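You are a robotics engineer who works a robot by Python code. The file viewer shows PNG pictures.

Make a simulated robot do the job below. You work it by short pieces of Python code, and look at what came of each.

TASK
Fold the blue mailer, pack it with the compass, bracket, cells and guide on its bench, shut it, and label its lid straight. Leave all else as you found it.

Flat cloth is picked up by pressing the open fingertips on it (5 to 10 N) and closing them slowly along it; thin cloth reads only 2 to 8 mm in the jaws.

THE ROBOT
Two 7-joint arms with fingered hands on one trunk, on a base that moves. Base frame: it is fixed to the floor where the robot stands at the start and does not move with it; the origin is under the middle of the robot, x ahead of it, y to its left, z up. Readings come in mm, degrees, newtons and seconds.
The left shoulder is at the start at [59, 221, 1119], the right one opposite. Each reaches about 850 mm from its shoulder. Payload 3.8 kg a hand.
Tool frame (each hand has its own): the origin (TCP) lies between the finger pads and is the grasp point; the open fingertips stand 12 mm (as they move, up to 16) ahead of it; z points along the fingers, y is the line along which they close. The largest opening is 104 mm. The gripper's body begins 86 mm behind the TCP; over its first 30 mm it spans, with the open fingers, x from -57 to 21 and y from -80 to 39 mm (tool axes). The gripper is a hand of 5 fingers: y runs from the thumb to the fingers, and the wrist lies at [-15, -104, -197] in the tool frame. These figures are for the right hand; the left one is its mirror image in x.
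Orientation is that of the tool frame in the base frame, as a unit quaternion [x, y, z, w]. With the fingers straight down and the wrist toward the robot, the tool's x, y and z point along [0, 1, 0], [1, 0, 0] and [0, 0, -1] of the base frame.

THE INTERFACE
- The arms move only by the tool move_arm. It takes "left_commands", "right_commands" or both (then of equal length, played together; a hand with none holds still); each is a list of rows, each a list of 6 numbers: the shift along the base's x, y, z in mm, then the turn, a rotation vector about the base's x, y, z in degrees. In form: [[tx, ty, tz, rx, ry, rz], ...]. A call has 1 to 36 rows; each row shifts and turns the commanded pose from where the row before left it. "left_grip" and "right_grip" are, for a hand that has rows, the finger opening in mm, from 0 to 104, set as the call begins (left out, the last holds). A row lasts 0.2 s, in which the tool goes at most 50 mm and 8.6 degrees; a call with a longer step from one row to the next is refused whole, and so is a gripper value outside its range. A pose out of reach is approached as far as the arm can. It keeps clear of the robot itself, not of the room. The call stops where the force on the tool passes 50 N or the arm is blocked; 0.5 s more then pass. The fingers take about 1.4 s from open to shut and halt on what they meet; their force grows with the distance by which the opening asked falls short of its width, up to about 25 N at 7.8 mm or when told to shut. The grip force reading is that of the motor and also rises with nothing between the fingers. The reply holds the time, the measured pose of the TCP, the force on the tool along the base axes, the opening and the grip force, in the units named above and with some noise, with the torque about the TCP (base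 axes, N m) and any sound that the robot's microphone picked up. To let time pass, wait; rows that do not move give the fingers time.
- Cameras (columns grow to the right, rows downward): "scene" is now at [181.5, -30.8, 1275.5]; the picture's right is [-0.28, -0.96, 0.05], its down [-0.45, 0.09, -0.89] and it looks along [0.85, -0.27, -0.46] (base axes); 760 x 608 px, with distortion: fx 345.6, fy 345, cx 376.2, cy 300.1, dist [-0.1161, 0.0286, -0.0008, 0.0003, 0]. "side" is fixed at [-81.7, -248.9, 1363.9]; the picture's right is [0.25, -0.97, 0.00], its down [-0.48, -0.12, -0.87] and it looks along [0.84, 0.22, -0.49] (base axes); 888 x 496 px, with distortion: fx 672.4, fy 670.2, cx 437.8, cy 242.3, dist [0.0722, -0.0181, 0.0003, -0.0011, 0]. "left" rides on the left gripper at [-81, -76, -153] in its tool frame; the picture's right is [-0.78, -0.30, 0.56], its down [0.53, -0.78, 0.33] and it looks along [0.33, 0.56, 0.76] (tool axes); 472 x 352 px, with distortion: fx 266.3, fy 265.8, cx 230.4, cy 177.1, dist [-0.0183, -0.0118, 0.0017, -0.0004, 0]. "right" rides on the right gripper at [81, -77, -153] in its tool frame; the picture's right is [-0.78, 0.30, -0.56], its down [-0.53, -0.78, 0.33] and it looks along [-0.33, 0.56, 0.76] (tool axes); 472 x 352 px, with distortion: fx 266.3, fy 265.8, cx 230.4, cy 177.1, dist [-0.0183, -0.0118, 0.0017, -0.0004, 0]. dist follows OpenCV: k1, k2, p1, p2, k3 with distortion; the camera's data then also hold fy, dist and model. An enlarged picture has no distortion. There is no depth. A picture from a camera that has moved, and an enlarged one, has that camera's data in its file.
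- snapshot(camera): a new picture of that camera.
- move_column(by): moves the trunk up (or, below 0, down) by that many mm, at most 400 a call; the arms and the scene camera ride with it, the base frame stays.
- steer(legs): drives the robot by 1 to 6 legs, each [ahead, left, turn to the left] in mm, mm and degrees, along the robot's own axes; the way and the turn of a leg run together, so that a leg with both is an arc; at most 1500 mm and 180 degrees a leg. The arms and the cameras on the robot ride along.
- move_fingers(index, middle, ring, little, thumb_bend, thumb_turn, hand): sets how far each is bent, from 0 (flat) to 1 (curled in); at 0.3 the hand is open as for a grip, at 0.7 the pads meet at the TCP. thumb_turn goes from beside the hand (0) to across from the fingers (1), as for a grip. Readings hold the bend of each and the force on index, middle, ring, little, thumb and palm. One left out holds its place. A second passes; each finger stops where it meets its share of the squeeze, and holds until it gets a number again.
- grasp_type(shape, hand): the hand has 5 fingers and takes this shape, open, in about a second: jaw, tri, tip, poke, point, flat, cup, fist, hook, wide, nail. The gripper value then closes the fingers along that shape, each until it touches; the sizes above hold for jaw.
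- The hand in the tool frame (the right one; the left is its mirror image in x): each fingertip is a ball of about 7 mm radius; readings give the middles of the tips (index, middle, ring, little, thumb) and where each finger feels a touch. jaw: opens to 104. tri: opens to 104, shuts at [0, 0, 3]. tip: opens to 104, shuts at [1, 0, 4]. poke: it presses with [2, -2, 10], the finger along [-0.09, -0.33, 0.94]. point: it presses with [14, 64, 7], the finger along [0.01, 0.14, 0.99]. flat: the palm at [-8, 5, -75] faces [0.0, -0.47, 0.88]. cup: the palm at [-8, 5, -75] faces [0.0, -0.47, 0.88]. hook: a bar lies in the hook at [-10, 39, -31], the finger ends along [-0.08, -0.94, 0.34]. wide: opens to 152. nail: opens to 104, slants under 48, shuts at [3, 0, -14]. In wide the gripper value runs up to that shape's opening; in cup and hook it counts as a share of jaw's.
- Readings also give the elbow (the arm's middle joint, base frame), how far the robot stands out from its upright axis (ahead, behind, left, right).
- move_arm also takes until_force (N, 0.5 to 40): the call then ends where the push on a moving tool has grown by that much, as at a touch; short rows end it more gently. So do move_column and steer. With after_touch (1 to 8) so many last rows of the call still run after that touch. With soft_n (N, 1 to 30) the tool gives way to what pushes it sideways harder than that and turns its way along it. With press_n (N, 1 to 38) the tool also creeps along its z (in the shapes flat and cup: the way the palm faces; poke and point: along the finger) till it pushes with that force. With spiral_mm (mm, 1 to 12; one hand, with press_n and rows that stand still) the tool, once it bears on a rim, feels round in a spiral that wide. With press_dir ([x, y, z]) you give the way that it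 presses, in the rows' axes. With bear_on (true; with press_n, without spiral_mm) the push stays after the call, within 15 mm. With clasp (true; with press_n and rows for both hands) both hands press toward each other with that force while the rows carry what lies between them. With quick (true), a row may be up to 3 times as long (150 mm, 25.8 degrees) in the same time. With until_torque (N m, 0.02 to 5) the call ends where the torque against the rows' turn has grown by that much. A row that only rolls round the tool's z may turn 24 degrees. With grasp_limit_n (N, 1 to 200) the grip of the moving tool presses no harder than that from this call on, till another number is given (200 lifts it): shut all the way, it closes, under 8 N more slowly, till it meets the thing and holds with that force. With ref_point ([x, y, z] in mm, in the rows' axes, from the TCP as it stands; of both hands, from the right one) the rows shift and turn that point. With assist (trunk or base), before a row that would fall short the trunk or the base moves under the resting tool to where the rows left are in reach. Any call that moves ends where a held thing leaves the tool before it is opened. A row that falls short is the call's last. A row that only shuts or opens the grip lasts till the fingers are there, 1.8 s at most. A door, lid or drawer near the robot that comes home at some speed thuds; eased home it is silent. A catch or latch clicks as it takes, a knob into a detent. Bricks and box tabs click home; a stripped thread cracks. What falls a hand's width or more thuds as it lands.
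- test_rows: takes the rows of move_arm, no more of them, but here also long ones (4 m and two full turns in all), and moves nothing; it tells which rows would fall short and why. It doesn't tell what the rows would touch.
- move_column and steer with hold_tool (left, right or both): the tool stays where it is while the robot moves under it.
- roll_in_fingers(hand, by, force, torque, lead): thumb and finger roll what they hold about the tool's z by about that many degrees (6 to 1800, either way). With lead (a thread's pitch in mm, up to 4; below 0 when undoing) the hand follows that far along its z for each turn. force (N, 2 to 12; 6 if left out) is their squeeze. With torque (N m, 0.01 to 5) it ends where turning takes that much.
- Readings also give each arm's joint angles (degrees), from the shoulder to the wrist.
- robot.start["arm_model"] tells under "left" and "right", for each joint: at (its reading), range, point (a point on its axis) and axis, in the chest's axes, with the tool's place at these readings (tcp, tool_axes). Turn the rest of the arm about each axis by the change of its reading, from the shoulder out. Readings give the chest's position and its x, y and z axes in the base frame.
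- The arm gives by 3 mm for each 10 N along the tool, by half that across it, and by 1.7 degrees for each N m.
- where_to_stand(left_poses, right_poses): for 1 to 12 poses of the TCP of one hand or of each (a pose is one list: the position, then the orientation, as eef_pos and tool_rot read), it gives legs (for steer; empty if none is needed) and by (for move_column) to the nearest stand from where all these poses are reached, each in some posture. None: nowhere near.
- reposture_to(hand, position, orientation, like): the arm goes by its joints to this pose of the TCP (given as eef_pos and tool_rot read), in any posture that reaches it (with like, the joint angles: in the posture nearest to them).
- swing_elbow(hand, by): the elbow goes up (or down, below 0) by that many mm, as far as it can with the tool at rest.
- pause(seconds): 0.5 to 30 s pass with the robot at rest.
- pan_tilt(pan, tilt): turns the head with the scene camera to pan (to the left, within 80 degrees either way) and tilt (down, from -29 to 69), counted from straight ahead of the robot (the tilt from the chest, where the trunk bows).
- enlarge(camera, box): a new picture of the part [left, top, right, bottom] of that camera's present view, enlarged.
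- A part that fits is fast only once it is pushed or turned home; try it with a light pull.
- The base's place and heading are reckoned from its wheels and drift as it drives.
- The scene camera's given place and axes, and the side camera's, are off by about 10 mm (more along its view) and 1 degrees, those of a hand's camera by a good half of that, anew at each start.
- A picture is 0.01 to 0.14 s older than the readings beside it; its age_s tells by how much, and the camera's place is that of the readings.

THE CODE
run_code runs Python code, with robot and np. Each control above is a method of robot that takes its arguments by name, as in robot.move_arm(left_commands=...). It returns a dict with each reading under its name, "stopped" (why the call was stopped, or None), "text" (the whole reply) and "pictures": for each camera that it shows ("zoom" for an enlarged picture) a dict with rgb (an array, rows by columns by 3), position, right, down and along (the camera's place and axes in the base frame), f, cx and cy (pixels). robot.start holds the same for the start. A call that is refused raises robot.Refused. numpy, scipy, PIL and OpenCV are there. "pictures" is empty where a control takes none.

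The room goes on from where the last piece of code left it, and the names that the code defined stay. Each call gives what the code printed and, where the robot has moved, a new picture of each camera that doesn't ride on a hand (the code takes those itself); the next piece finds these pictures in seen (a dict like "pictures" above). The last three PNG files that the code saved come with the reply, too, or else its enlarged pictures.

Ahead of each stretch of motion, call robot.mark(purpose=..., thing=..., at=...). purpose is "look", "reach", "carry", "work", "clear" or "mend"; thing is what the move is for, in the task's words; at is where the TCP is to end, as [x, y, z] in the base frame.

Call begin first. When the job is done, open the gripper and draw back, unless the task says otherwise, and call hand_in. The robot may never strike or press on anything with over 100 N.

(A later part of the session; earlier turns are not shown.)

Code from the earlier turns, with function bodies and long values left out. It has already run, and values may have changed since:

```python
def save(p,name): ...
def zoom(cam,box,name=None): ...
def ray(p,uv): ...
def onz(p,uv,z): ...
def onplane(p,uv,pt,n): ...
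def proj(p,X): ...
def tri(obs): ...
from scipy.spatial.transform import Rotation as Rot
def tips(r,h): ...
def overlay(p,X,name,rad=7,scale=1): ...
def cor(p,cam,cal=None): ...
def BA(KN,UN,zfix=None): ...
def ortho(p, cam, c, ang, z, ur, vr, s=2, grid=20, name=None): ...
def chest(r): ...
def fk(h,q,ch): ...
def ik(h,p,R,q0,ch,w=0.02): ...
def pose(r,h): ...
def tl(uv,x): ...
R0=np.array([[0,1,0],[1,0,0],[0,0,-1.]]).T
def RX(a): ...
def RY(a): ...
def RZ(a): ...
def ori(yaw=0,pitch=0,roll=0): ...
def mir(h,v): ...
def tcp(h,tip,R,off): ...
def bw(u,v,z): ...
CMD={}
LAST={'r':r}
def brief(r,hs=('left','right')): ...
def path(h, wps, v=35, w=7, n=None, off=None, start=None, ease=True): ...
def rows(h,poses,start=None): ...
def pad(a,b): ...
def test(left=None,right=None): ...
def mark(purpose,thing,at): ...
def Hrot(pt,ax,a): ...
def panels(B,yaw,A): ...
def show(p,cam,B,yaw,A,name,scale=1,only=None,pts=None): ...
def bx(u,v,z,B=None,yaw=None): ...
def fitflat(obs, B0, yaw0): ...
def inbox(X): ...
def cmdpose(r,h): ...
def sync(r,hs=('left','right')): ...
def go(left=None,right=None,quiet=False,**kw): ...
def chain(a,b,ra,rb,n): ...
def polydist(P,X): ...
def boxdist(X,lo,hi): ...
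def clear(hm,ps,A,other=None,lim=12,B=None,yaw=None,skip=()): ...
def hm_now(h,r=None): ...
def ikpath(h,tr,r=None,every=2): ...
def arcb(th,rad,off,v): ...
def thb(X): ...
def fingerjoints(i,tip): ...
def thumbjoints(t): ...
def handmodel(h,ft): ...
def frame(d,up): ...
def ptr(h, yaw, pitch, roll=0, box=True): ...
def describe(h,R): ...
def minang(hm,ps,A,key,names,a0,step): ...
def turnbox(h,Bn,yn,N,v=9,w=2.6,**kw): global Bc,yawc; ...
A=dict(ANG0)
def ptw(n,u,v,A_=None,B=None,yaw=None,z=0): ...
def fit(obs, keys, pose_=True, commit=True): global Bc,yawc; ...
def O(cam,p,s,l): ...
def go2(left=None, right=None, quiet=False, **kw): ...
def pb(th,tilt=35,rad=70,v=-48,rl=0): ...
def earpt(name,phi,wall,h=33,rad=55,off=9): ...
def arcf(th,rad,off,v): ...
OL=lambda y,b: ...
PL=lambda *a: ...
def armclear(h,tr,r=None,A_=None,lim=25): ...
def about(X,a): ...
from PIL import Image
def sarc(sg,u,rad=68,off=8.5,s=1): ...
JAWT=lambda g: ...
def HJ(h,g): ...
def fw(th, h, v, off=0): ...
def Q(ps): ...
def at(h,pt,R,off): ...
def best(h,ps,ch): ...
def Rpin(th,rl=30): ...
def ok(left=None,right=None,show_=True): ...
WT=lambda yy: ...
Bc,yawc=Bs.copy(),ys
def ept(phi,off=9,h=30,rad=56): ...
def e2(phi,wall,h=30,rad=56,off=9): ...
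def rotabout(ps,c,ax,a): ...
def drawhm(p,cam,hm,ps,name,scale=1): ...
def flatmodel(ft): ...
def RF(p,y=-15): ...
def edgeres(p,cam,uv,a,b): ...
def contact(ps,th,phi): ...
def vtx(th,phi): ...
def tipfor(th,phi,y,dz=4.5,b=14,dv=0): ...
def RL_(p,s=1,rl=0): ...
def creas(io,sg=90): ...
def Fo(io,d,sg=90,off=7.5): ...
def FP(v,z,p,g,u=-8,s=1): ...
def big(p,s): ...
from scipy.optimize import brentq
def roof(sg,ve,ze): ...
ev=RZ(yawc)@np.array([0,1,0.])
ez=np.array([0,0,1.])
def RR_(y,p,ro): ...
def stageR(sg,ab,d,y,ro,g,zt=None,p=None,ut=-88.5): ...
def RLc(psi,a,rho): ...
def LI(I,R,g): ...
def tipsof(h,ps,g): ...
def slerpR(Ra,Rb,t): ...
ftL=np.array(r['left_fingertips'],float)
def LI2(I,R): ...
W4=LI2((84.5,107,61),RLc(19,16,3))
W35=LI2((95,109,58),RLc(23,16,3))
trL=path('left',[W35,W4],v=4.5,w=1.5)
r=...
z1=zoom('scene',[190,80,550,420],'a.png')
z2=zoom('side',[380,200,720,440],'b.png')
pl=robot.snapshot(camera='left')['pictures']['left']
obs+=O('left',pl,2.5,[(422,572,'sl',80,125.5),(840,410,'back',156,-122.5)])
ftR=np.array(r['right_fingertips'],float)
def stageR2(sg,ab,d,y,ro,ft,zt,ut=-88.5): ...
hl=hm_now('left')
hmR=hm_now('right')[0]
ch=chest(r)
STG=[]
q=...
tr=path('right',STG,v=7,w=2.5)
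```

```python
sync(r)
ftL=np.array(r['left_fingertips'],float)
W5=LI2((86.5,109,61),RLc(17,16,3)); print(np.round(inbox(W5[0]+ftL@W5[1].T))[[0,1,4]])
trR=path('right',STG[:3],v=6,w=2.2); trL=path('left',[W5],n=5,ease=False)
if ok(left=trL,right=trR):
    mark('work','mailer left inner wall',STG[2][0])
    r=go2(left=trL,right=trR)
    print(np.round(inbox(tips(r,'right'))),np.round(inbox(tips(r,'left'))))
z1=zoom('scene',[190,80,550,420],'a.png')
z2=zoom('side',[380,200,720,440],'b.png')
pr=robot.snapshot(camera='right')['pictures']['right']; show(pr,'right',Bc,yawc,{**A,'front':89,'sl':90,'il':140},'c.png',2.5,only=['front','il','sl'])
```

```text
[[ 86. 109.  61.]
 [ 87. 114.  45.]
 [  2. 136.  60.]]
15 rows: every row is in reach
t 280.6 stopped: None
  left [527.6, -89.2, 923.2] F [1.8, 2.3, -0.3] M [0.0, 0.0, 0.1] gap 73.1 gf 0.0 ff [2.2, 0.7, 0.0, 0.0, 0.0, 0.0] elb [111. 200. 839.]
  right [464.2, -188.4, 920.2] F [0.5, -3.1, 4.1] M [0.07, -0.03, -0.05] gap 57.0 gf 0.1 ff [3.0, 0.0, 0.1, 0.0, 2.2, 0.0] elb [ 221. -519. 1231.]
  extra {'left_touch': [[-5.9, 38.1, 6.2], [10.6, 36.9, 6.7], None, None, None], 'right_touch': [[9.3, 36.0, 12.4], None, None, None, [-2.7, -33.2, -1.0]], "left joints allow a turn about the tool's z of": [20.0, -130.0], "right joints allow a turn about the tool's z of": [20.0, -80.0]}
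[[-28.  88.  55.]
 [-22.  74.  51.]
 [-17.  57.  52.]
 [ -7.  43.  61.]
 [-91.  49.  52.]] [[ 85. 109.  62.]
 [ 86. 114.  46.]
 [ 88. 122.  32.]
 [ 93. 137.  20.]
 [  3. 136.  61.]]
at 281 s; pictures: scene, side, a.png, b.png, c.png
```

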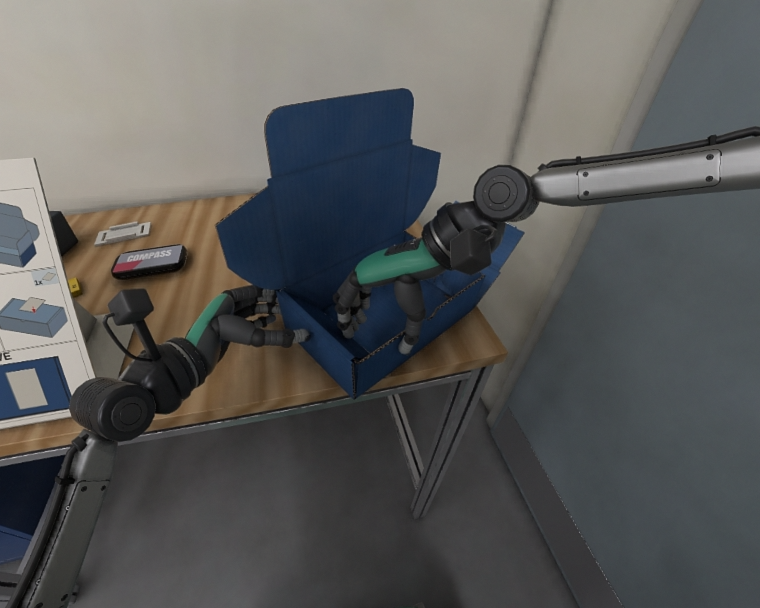

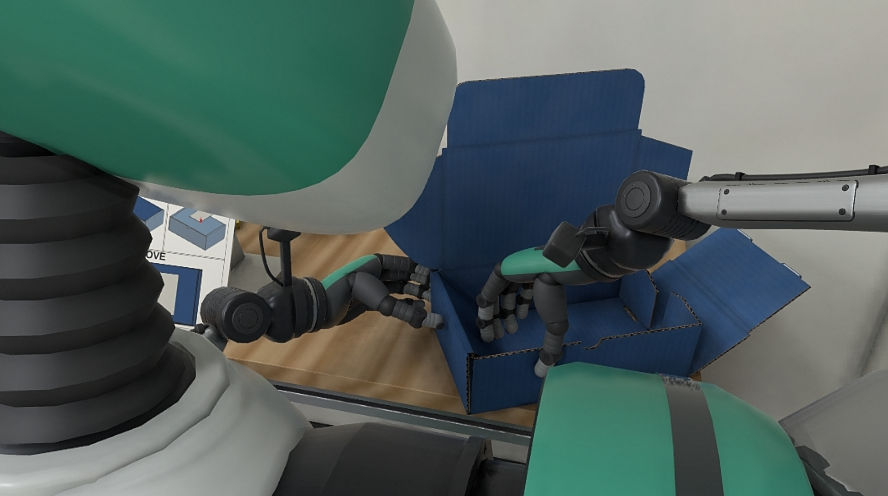

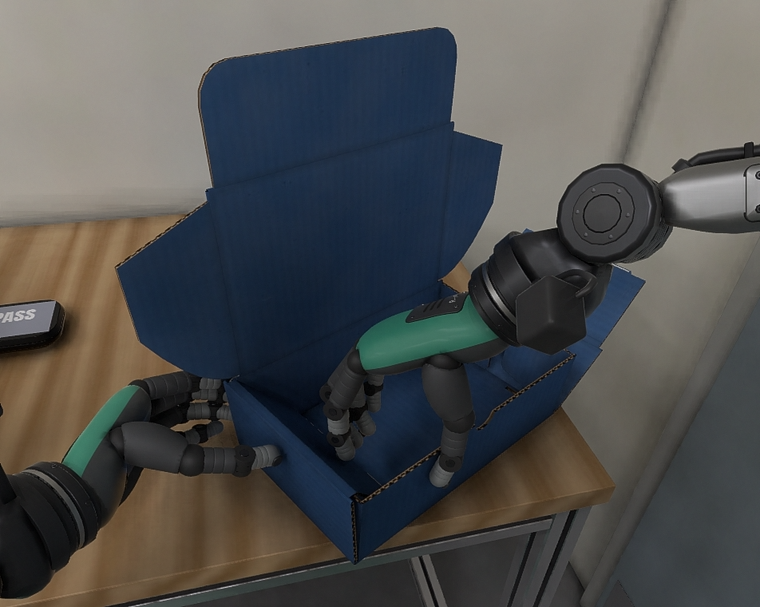

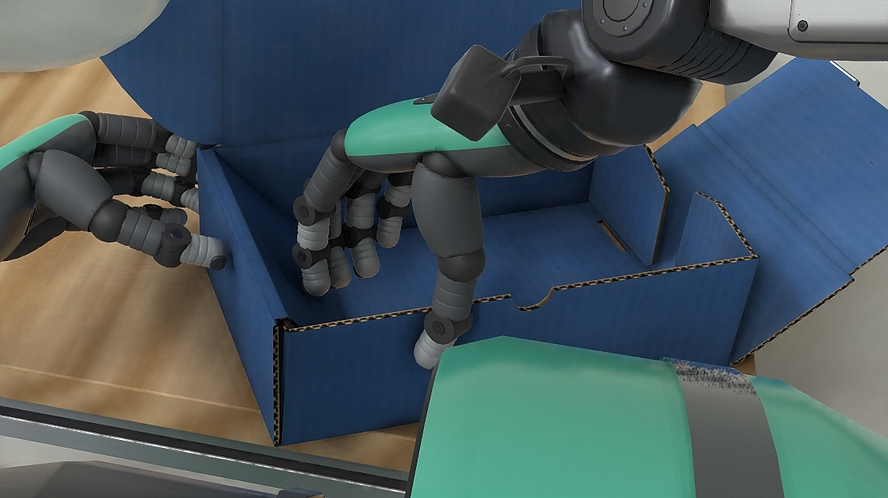

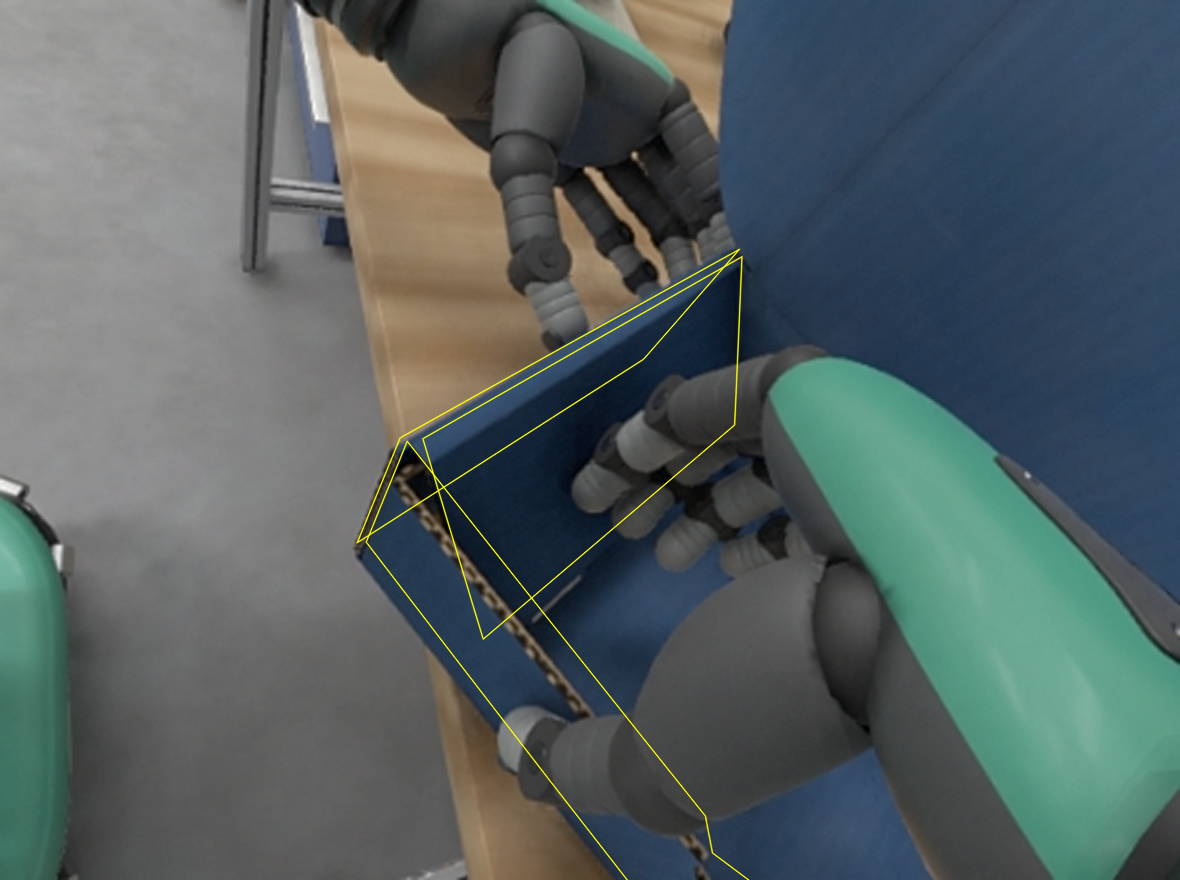

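```python
ftR=np.array(r['right_fingertips'],float)
S4=(STG[4][0]+ev*3.5,STG[4][1])
trR=path('right',[STG[3],S4],v=5,w=2.2)
if ok(right=trR):
    mark('work','mailer left inner wall',S4[0])
    r=go2(right=trR+[trR[-1]])
    print(np.round(inbox(tips(r,'right'))),np.round(inbox(tips(r,'left'))))
    print([l for l in r['text'].split('\n') if 'sound' in l or 'click' in l or 'heard' in l])
z1=zoom('scene',[190,80,550,420],'a.png')
z2=zoom('side',[380,200,720,440],'b.png')
pr=robot.snapshot(camera='right')['pictures']['right']; show(pr,'right',None,yawc,A,'c.png',2.5)
```

```text
10 rows: every row is in reach
right off by [ 1.8 -2.5  0.4]
t 283.1 stopped: None
  left [526.3, -86.2, 924.0] F [0.1, 10.4, 0.7] M [0.0, 0.02, -0.43] gap 71.8 gf 0.0 ff [0.8, 0.5, 0.1, 0.0, 8.7, 0.0] elb [114. 201. 841.]
  right [457.2, -166.0, 906.1] F [0.7, -12.1, 7.8] M [0.12, -0.23, -0.27] gap 55.9 gf 0.4 ff [10.3, 0.1, 0.0, 0.0, 5.3, 0.1] elb [ 249. -493. 1236.]
  extra {'left_touch': [[-6.3, 36.5, 5.0], [10.7, 37.2, 7.0], None, None, [-1.6, -50.0, 9.3]], 'right_touch': [[6.7, 32.2, 12.1], None, None, None, [-1.5, -39.6, -30.0]], "right joints allow a turn about the tool's z of": [20.0, -70.0]}
[[-26. 105.  37.]
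 [-19.  92.  31.]
 [-16.  75.  30.]
 [ -8.  59.  36.]
 [-90.  77.  45.]] [[ 85. 112.  63.]
 [ 86. 117.  47.]
 [ 88. 125.  33.]
 [ 93. 140.  21.]
 [  2. 141.  60.]]
[]
at 283 s; pictures: scene, side, a.png, b.png, c.png
```

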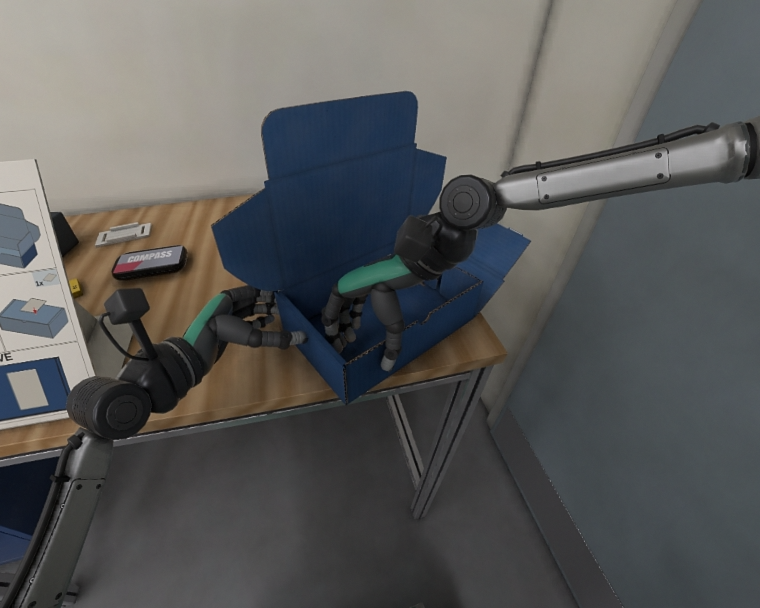

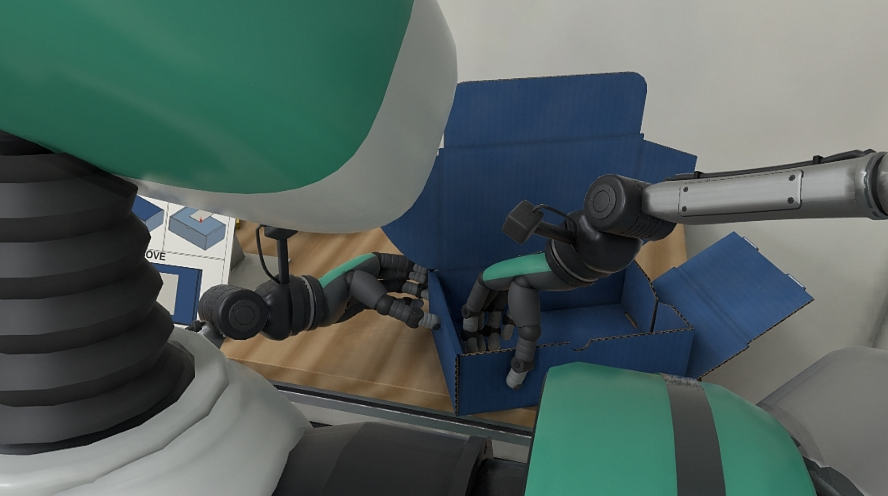

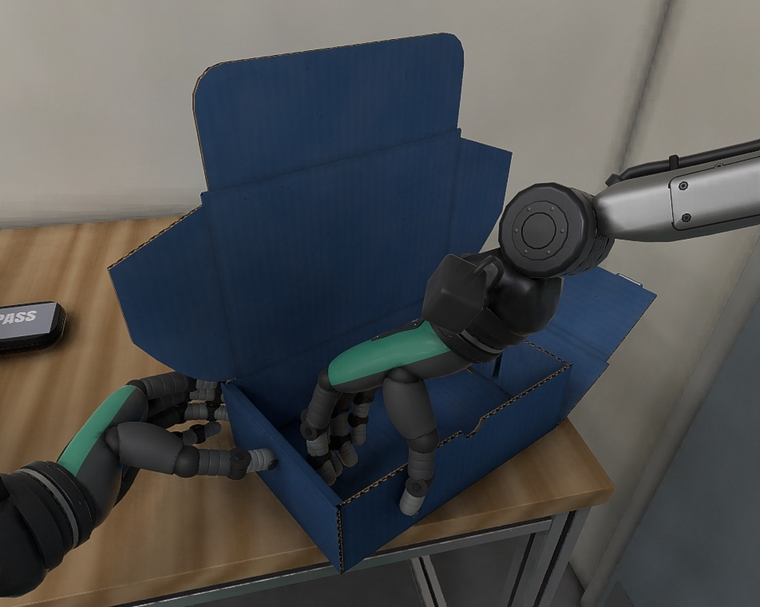

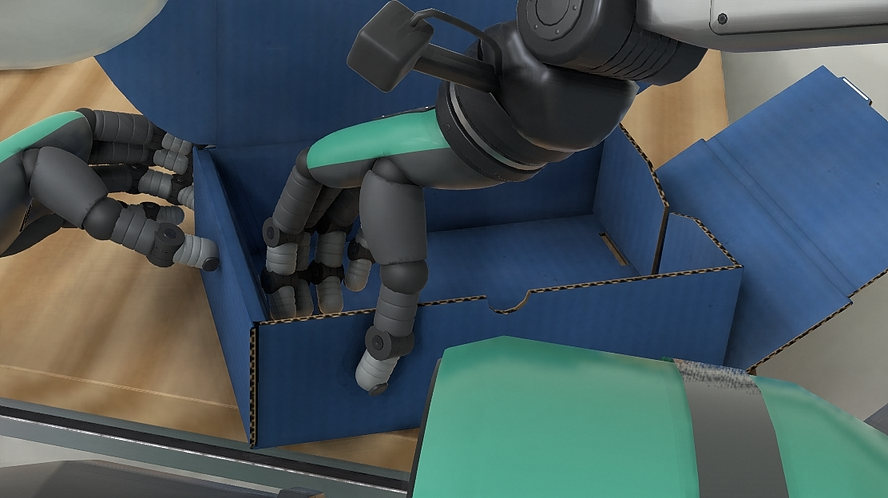

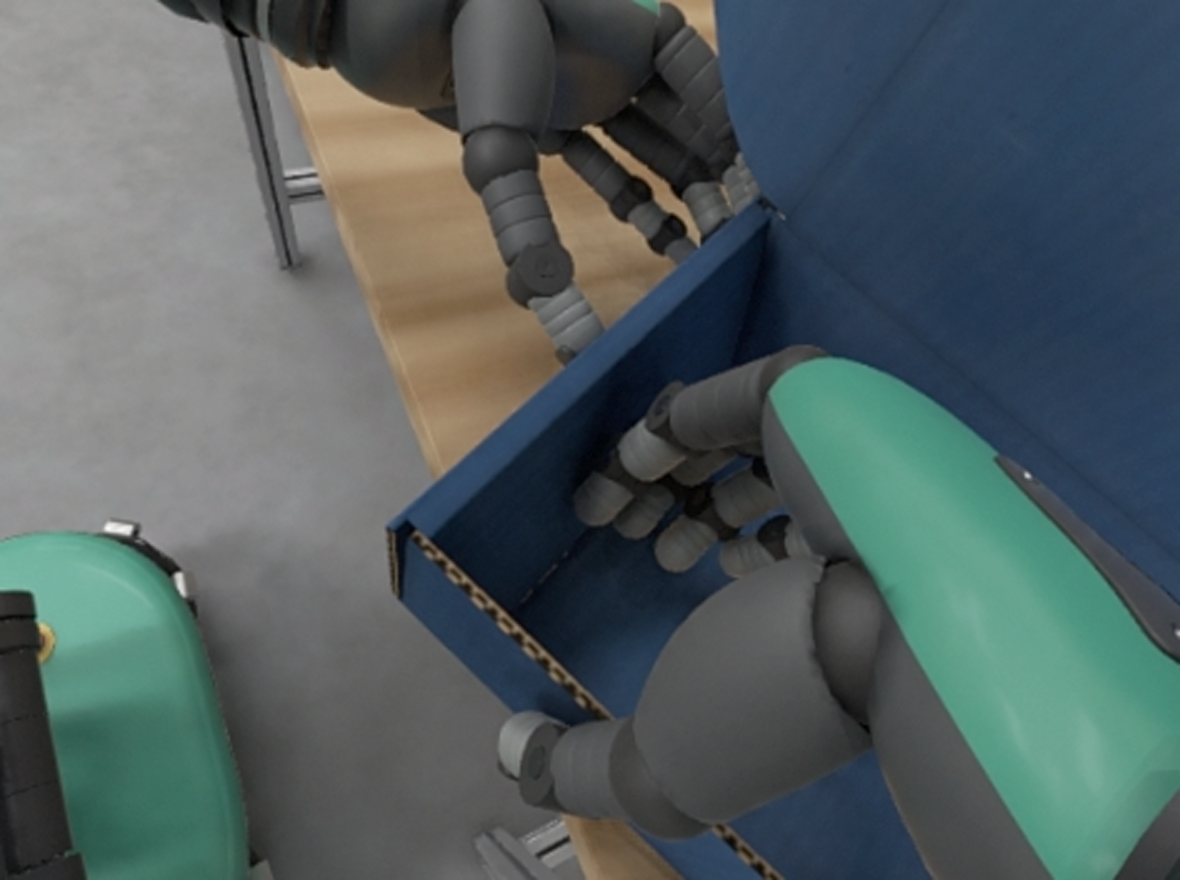

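```python
print(r['text'][:700])
obs=O('side',z2,1,[(252,322,'sl',-80,203),(253,447,'sl',-80,125.5),(260,323,'front',-156,122.5),(742,267,'front',-156,-122.5),(195,148,'sl',80,203),(621,125,'back',156,-122.5),(593,214,'base',77.5,-121)])
obs+=O('scene',z1,1,[(338,503,'sl',-80,203),(342,573,'sl',-80,125.5),(572,365,'front',-156,-122.5),(201,192,'lid',309.5,114.5),(459,129,'lid',309.5,-114.5),(224,382,'sl',80,203)])
obs+=O('right',pr,2.5,[(389,527,'sl',-80,203),(396,597,'sl',-80,125.5),(761,201,'sl',80,203)])
A['il']=165
fit(obs,['sl','front','back','lid'],commit=True)
print(np.round(inbox(tips(r,'right'))),np.round(inbox(tips(r,'left'))))
z3=zoom('right',[140,170,280,290]); Image.fromarray(np.clip((z3['rgb']/255.)**0.55*300,0,255).astype('u1')).resize((z3['rgb'].shape[1]*2,z3['rgb'].shape[0]*2),Image.BICUBIC).save('a.png')
show(z3,'right',Bc,yawc,A,'b.png',2,only=['il','sl','front','slotl1','slotl-1','base'])
```

```text
clock: 283.1
left_eef_pos: [526.3, -86.2, 924.0]
left_tool_rot: [0.502, 0.62, -0.401, 0.45]
left_ft_force: [0.1, 10.4, 0.7]
left_moment: [0.0, 0.02, -0.43]
left_finger_gap: 71.8
left_grasp_force: 0.0
left_shape: wide
left_bend: [0.43, 0.43, 0.43, 0.42, 0.42, 1.0]
left_finger forces: [0.8, 0.5, 0.1, 0.0, 8.7, 0.0]
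left_fingertips: [[-5.6, 42.5, 4.1], [11.3, 42.9, 4.2], [27.3, 43.1, -0.4], [42.9, 44.8, -12.1], [2.4, -44.8, 2.9]]
left_touch: [[-6.3, 36.5, 5.0], [10.7, 37.2, 7.0], -, -, [-1.6, -50.0, 9.3]]
left_joint angles: [15.1, 13.4, -17.1, 117.9, 41.5, -46.0, 59.6]
left_elbow: [114.3, 200.8, 841.2]
right_eef_pos: [457.2, -166.0, 906.1]
right_tool_rot: [0.376, 0.909, 0.012, -0.179]
right_ft_
fit [ 537.3 -220.4  863.3] 24.5 {'sl': np.float64(89.1), 'front': np.float64(90.4), 'back': np.float64(99.4), 'lid': np.float64(-15.5)} res [ 0.9  2.5  0.7  1.  -0.8  0.2  0.1  0.1  1.6 -0.6  0.2 -1.3  0.1  0.7  0.3  3.3  0.7 -0.9  0.1 -0.4 -0.   1.7 -0.9  1.9  0.7 -0.7  0.8 -2.   1.3
 -1.2  0.6 -2.3]
[[-25.  99.  37.]
 [-17.  87.  31.]
 [-14.  69.  30.]
 [ -5.  54.  36.]
 [-88.  69.  45.]] [[ 86. 111.  63.]
 [ 86. 115.  47.]
 [ 88. 124.  33.]
 [ 93. 139.  21.]
 [  2. 136.  60.]]
at 283 s; pictures: a.png, b.png
```

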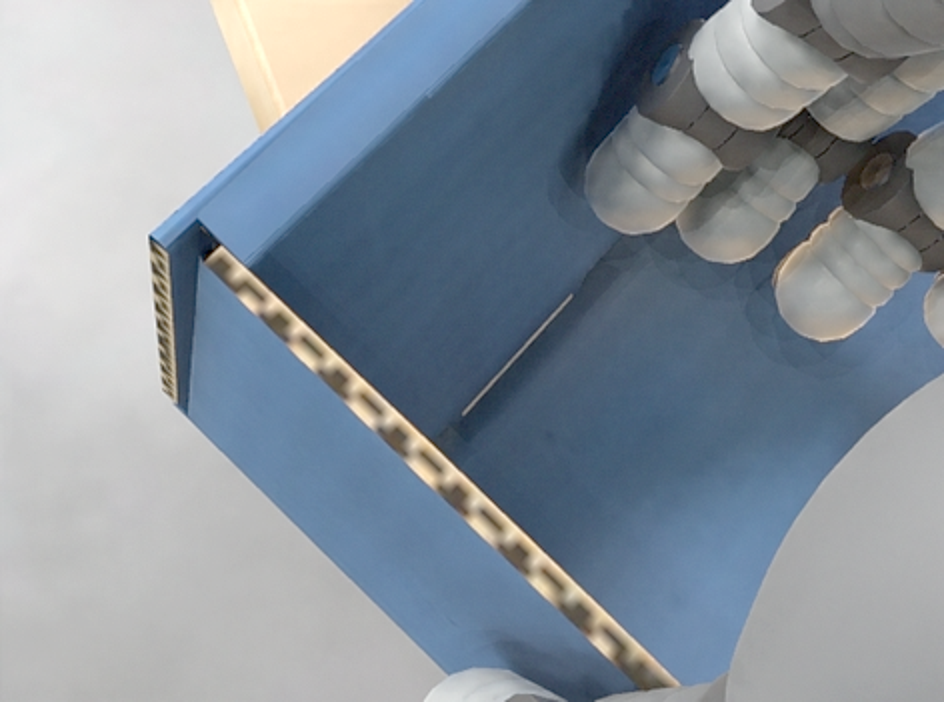

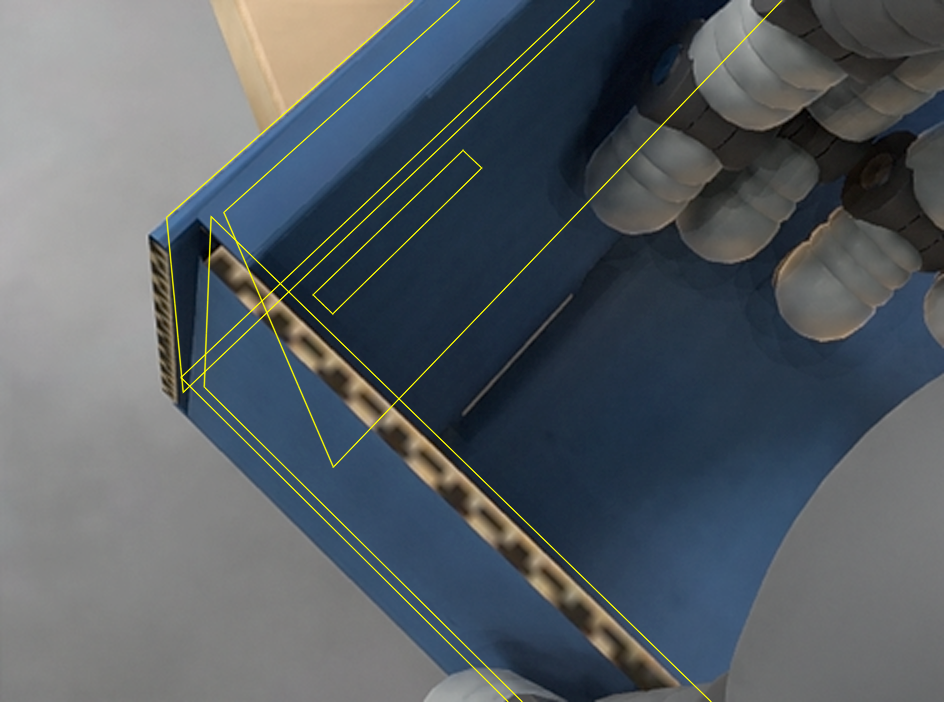

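```python
A.update(back=90,lid=-4,front=90,sl=90,il=160)
ev=RZ(yawc)@np.array([0,1,0.]); eu=RZ(yawc)@np.array([1,0,0.])
sync(r,('right',))
pc,Rc=CMD['right']; ft=np.array(r['right_fingertips'],float)
print('cmd index',np.round(inbox(pc+Rc@ft[0]),1))
g2=88; T2=np.array(JAWT(g2),float)
Ic=inbox(pc+Rc@ft[0])
Rn=RZ(-4)@Rc
tgt=(bx(1,Ic[1]-3,Ic[2]-2)-Rn@T2[0],Rn)
print(tipsof('right',tgt,g2),clear(HJ('right',g2),tgt,A,other=hm_now('left'),lim=10))
fin=(tgt[0]+ev*12+ez*3,Rn); print(clear(HJ('right',g2),fin,{**A,'il':180},other=hm_now('left'),lim=10))
trR=path('right',[tgt],n=3,ease=False)
ok(right=trR+[fin])
```

```text
cmd index [-24.4 101.3  34.6]
[[  1.  98.  33.]
 [  5.  83.  26.]
 [ 11.  67.  24.]
 [ 17.  48.  37.]
 [-94.  61.  44.]] front:thumb-2 il:indexD-4
front:thumb-1 efl:indexD7 sl:indexD7 il:indexD0 other:indexM6
4 rows: every row is in reach
at 283 s; pictures: scene, side
```

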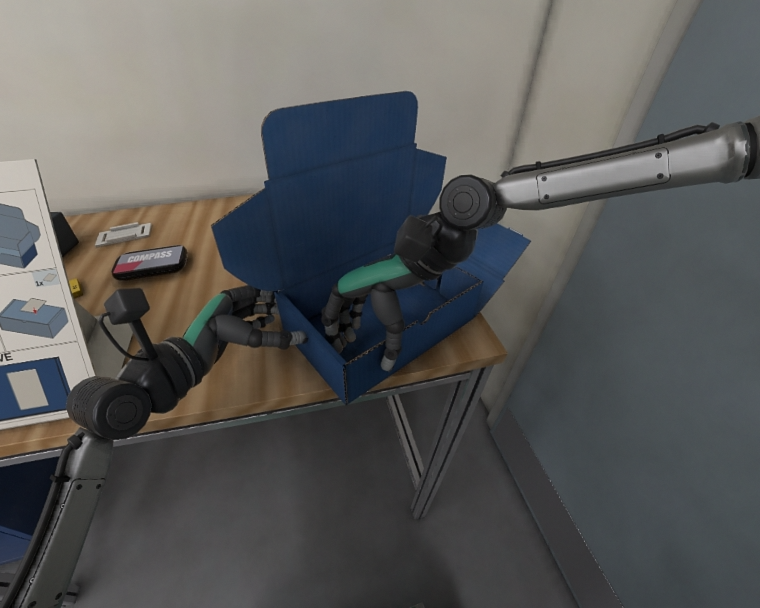

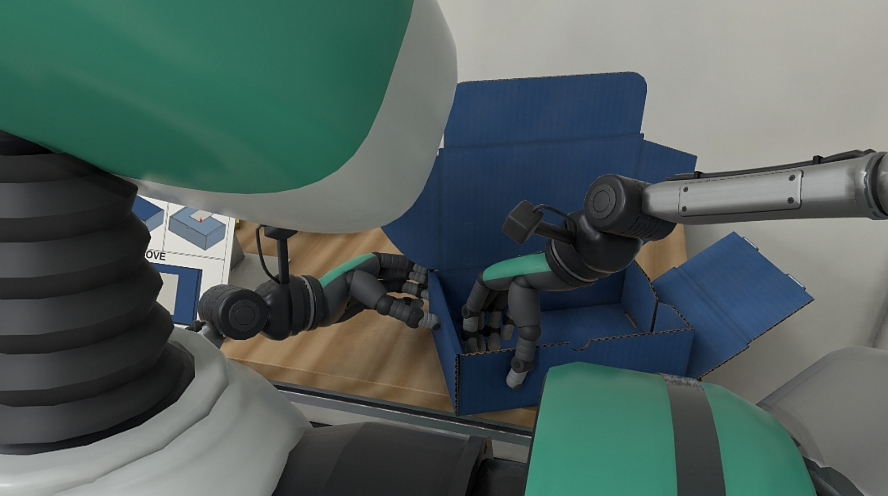

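```python
g2=100; T2=np.array(JAWT(g2),float)
tgt=(bx(-1,96.5,32)-Rn@T2[0],Rn)
print(tipsof('right',tgt,g2),clear(HJ('right',g2),tgt,A,other=hm_now('left'),lim=10))
trR=path('right',[tgt],n=3,ease=False)
r=go2(right=trR+[tgt],right_grip=g2)
print(np.round(inbox(tips(r,'right'))),np.round(inbox(tips(r,'left'))))
z3=zoom('right',[110,140,290,290]); Image.fromarray(np.clip((z3['rgb']/255.)**0.55*300,0,255).astype('u1')).resize((z3['rgb'].shape[1]*2,z3['rgb'].shape[0]*2),Image.BICUBIC).save('a.png')
z2=zoom('side',[380,200,720,440],'b.png')
```

```text
[[  -1.   96.   32.]
 [   3.   81.   26.]
 [   9.   65.   24.]
 [  14.   45.   37.]
 [-108.   55.   45.]] front:thumb7 il:indexD-3
t 284.3 stopped: None
  left [526.9, -88.4, 922.6] F [-0.1, 8.1, -1.6] M [0.01, -0.04, -0.3] gap 72.7 gf 0.1 ff [1.3, 0.6, 0.0, 0.0, 6.5, 0.0] elb [112. 202. 839.]
  right [459.1, -175.7, 904.9] F [0.4, -8.6, 2.0] M [0.0, -0.06, -0.39] gap 100.8 gf 0.1 ff [7.0, 0.1, 0.0, 0.0, 0.8, 0.0] elb [ 242. -498. 1237.]
  extra {'left_touch': [[-6.2, 37.9, 5.0], [11.5, 38.3, 6.0], None, None, [-2.9, -48.3, 10.8]], 'right_touch': [[6.6, 66.3, 6.4], None, None, None, [-0.9, -40.1, -31.8]], "right joints allow a turn about the tool's z of": [20.0, -70.0]}
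[[   2.   95.   34.]
 [   3.   81.   28.]
 [   8.   65.   26.]
 [  14.   46.   38.]
 [-109.   56.   47.]] [[ 87. 108.  62.]
 [ 87. 113.  46.]
 [ 88. 122.  31.]
 [ 93. 136.  19.]
 [  2. 133.  60.]]
at 284 s; pictures: scene, side, a.png, b.png
```

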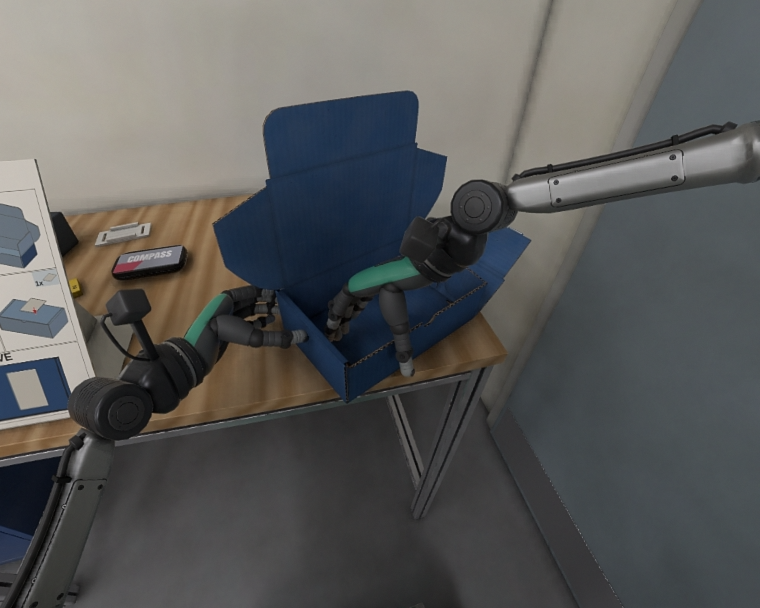

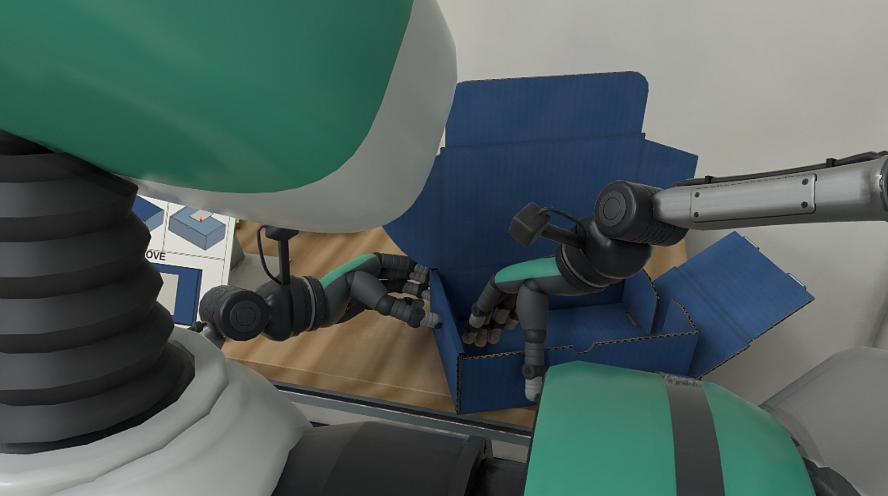

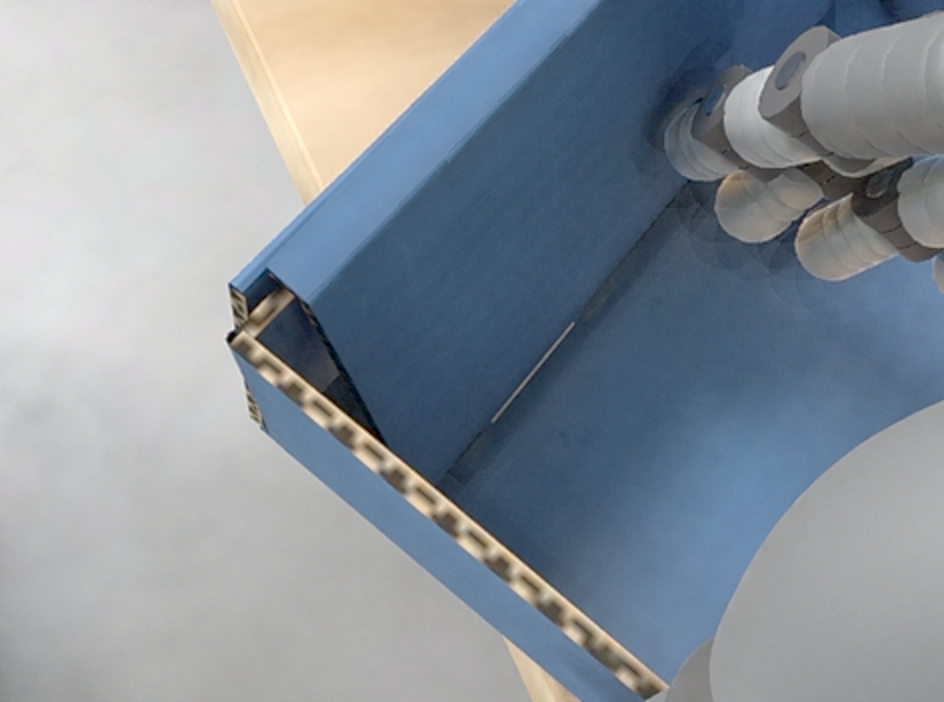

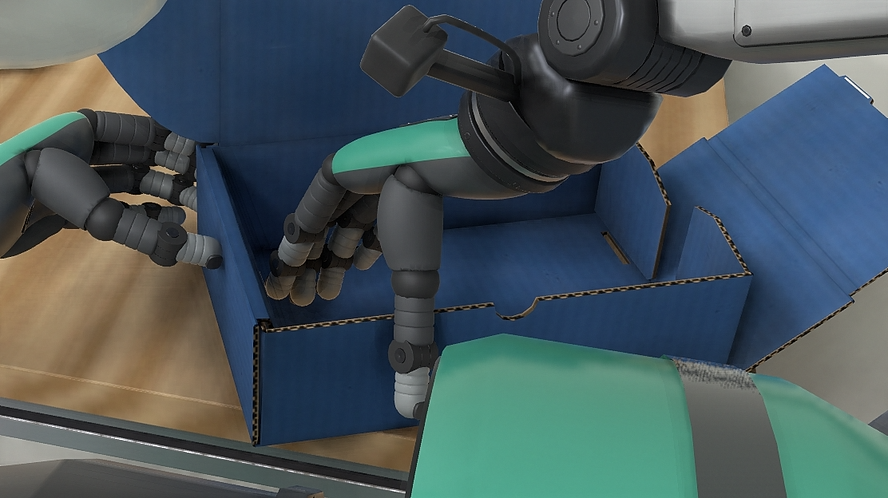

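```python
sync(r,('right',))
pc,Rc=CMD['right']
ps=[(pc+ez*min(k,7)*0.75,Rc) for k in range(1,13)]
mark('work','mailer left inner wall',pc+ev*18+ez*5)
r=go(right=ps,press_n=15,press_dir=[float(a) for a in ev])
print(np.round(inbox(tips(r,'right'))),np.round(inbox(tips(r,'left'))))
def snd(r): print('SOUND:',[l for l in r['text'].split('\n') if any(w in l.lower() for w in ('sound','click','heard','thud','micro'))])
snd(r)
def bright(p,name,s=2,gm=.55,k=300): Image.fromarray(np.clip((p['rgb']/255.)**gm*k,0,255).astype('u1')).resize((int(p['rgb'].shape[1]*s),int(p['rgb'].shape[0]*s)),Image.BICUBIC).save(name)
z3=zoom('right',[110,140,290,290]); bright(z3,'a.png')
z2=zoom('side',[380,200,720,440],'b.png')
```

```text
right off by [-4.3  9.3 -0.9]
t 287.3 stopped: None
  left [526.4, -88.6, 924.2] F [-3.1, 10.1, 0.5] M [0.0, 0.07, -0.66] gap 70.3 gf 1.9 ff [1.0, 0.6, 0.1, 0.0, 12.0, 0.0] elb [114. 204. 839.]
  right [455.1, -167.0, 909.0] F [2.4, -12.5, 0.6] M [-0.11, -0.06, -0.5] gap 96.9 gf 0.0 ff [11.6, 0.0, 0.1, 0.0, 0.5, 0.0] elb [ 241. -492. 1246.]
  extra {'left_mean force': [-4.3, 9.39, 1.44], 'left_touch': [[-6.0, 33.1, 6.1], [11.2, 32.7, 7.1], None, None, [0.4, -51.5, 9.6]], 'right_mean force': [4.32, -10.09, 0.65], 'right_touch': [[8.7, 52.5, 10.9], None, None, None, [-1.1, -41.8, -25.1]], "right joints allow a turn about the tool's z of": [80.0, -80.0]}
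[[ -11.  102.   36.]
 [   3.   91.   32.]
 [   8.   74.   29.]
 [  14.   55.   41.]
 [-108.   66.   51.]] [[ 81. 109.  64.]
 [ 81. 114.  47.]
 [ 82. 122.  33.]
 [ 85. 138.  22.]
 [ -2. 136.  60.]]
SOUND: []
at 288 s; pictures: scene, side, a.png, b.png
```

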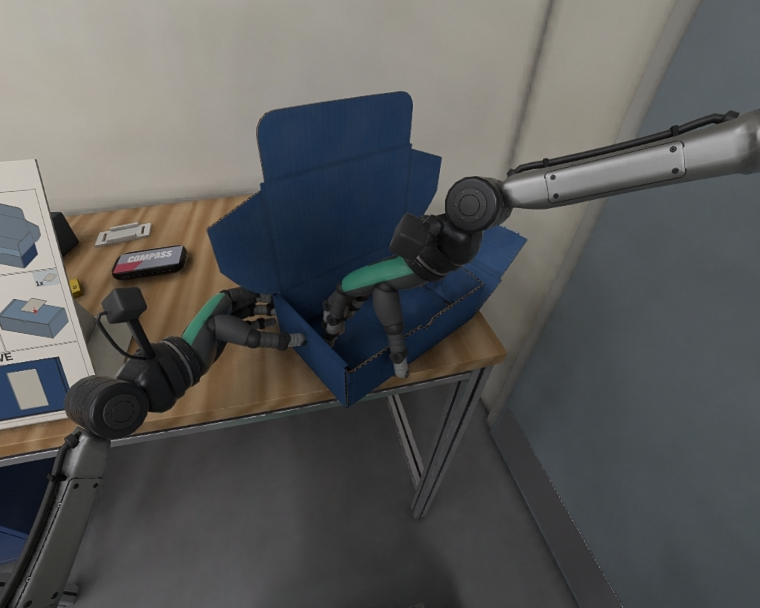

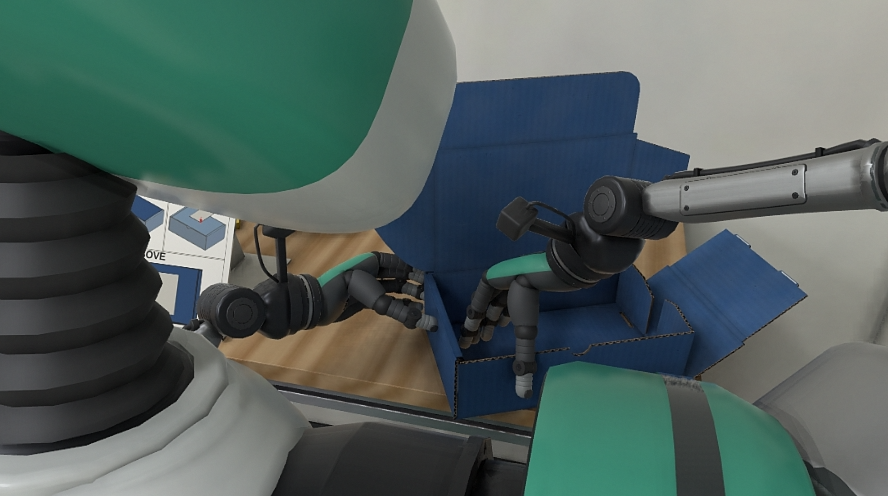

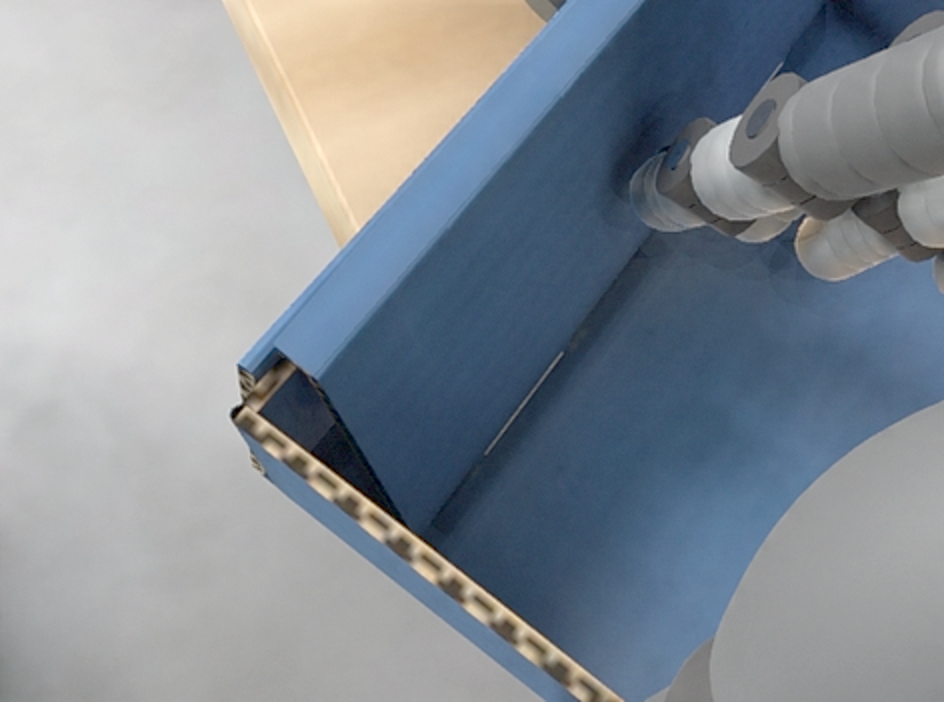

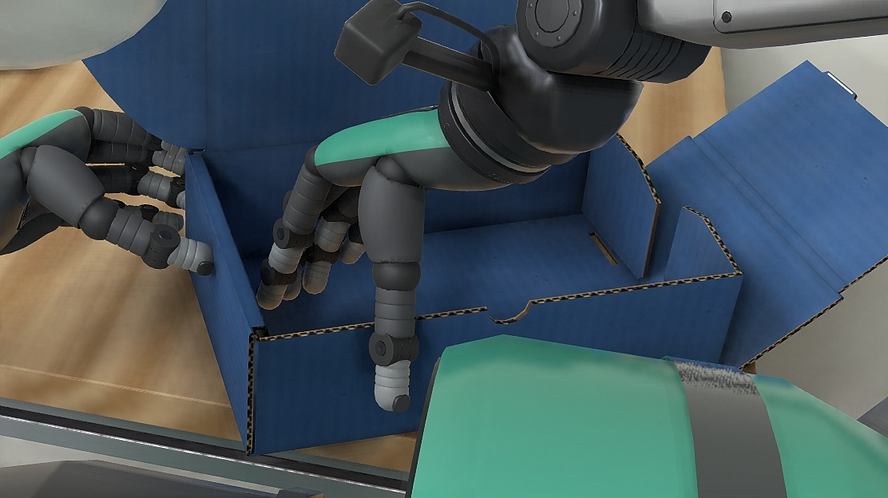

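```python
obs=O('side',z2,1,[(249,333,'sl',-80,203),(249,454,'sl',-80,125.5),(255,339,'front',-156,122.5),(742,274,'front',-156,-122.5),(187,152,'sl',80,203),(617,133,'back',156,-122.5),(582,213,'base',77.5,-121)])
obs+=O('right',z3,2,[(239,367,'sl',-80,203),(261,471,'sl',-80,125.5),(236,410,'front',-156,122.5)])
fit(obs,['sl','front','back'],commit=True)
print(np.round(inbox(tips(r,'right'))),np.round(inbox(tips(r,'left'))))
q=cor(z3,'right')
print('tab',inbox(onz(q,[(486/2,456/2),(563/2,353/2)],863.3)))
def onu(q,uv,u):
    v=ray(q,uv); o=np.array(q['position']); e=RZ(yawc)@[1,0,0]; t=(u-(o-Bc)@e)/(v@e); return np.round(inbox(o+v*t[:,None]),1)
print('strip',onu(q,[(278/2,348/2),(320/2,381/2),(398/2,508/2)],-76),onu(q,[(239/2,367/2)],-80))
```

```text
fit [ 534.4 -216.7  863.3] 26.1 {'sl': np.float64(89.3), 'front': np.float64(84.9), 'back': np.float64(106.7)} res [ 1.3  0.6  1.4  1.1  1.8  0.8  0.5  0.1  0.5  0.2 -0.7  0.3 -0.5  0.8 -0.2 -2.3  0.4 -0.3 -0.9 -2.4]
[[  -7.   98.   36.]
 [   7.   86.   32.]
 [  11.   69.   29.]
 [  16.   50.   41.]
 [-105.   65.   51.]] [[ 85. 102.  64.]
 [ 86. 107.  47.]
 [ 86. 115.  33.]
 [ 90. 131.  22.]
 [  3. 132.  60.]]
tab [[-54.6  94.4   0. ]
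 [-30.1  94.6   0. ]]
strip [[-76.  122.5  69.8]
 [-76.  115.7  69.8]
 [-76.   99.9  30. ]] [[-80.  125.5  65.3]]
at 288 s; pictures: none, as the robot has not moved
```

```python
A.update(back=90,lid=-4,il=163)
ev=RZ(yawc)@np.array([0,1,0.]); eu=RZ(yawc)@np.array([1,0,0.])
sync(r)
print(np.round(Rot.from_matrix(RZ(-yawc)@CMD['right'][1]@R0.T).as_euler('ZYX',degrees=True),1))
g2=104; T2=np.array(JAWT(g2),float)
Rn=RR_(8,5,12)
def RI(I,R=None): R=Rn if R is None else R; return (bx(*I)-R@T2[0],R)
a1=RI((2,91,27),slerpR(CMD['right'][1],Rn,.5)); a2=RI((2,88,15)); a3=RI((2,111,17))
hl=hm_now('left')
for ps,il in ((a1,163),(a2,163),(a3,180)):
    print(tipsof('right',ps,g2).tolist(),clear(HJ('right',g2),ps,{**A,'il':il},other=hl,lim=10), np.round(inbox(ps[0]+ps[1]@[-1,-41.8,-25])),np.round(inbox(ps[0]+ps[1]@[0,-30,-55])))
tr=path('right',[a1,a2],v=7,w=2.5)
tr2=path('right',[a3],v=3,start=a2)
ok(right=tr+tr2); ikpath('right',tr+tr2,every=4)
```

```text
[16.5  7.2 19.9]
[[2.0, 91.0, 27.0], [5.0, 75.0, 22.0], [9.0, 59.0, 21.0], [12.0, 39.0, 36.0], [-112.0, 60.0, 39.0]] front:thumb3 il:indexD4 [-90.  56.  63.] [-74.  52.  91.]
[[2.0, 88.0, 15.0], [4.0, 72.0, 11.0], [7.0, 55.0, 11.0], [8.0, 36.0, 27.0], [-115.0, 65.0, 25.0]] base:middleD4 front:thumb-2 il:indexD3 table:middleD7 [-93.  62.  50.] [-78.  58.  79.]
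[[2.0, 111.0, 17.0], [4.0, 95.0, 13.0], [7.0, 78.0, 13.0], [8.0, 59.0, 29.0], [-115.0, 88.0, 27.0]] base:middleD6 front:thumb-0 efl:indexD8 ebl:indexD10 sl:indexD6 il:indexD-0 table:middleD9 other:indexM5 [-93.  85.  52.] [-78.  81.  81.]
16 rows: every row is in reach
   0 [-39. 135.  38. 114. 131. -30.   2.] 0.0 elb [ 242. -492. 1248.]
   4 [-30. 144.  26. 121. 118. -16.  20.] 0.0 elb [ 237. -461. 1290.]
   8 [-31. 144.  27. 122. 107. -16.  32.] 0.0 elb [ 239. -460. 1288.]
   12 [-32. 144.  29. 123. 102. -17.  38.] 0.0 elb [ 242. -460. 1286.]
   15 [-32. 144.  30. 123.  99. -18.  41.] 0.0 elb [ 243. -459. 1285.]
at 288 s; pictures: scene, side
```

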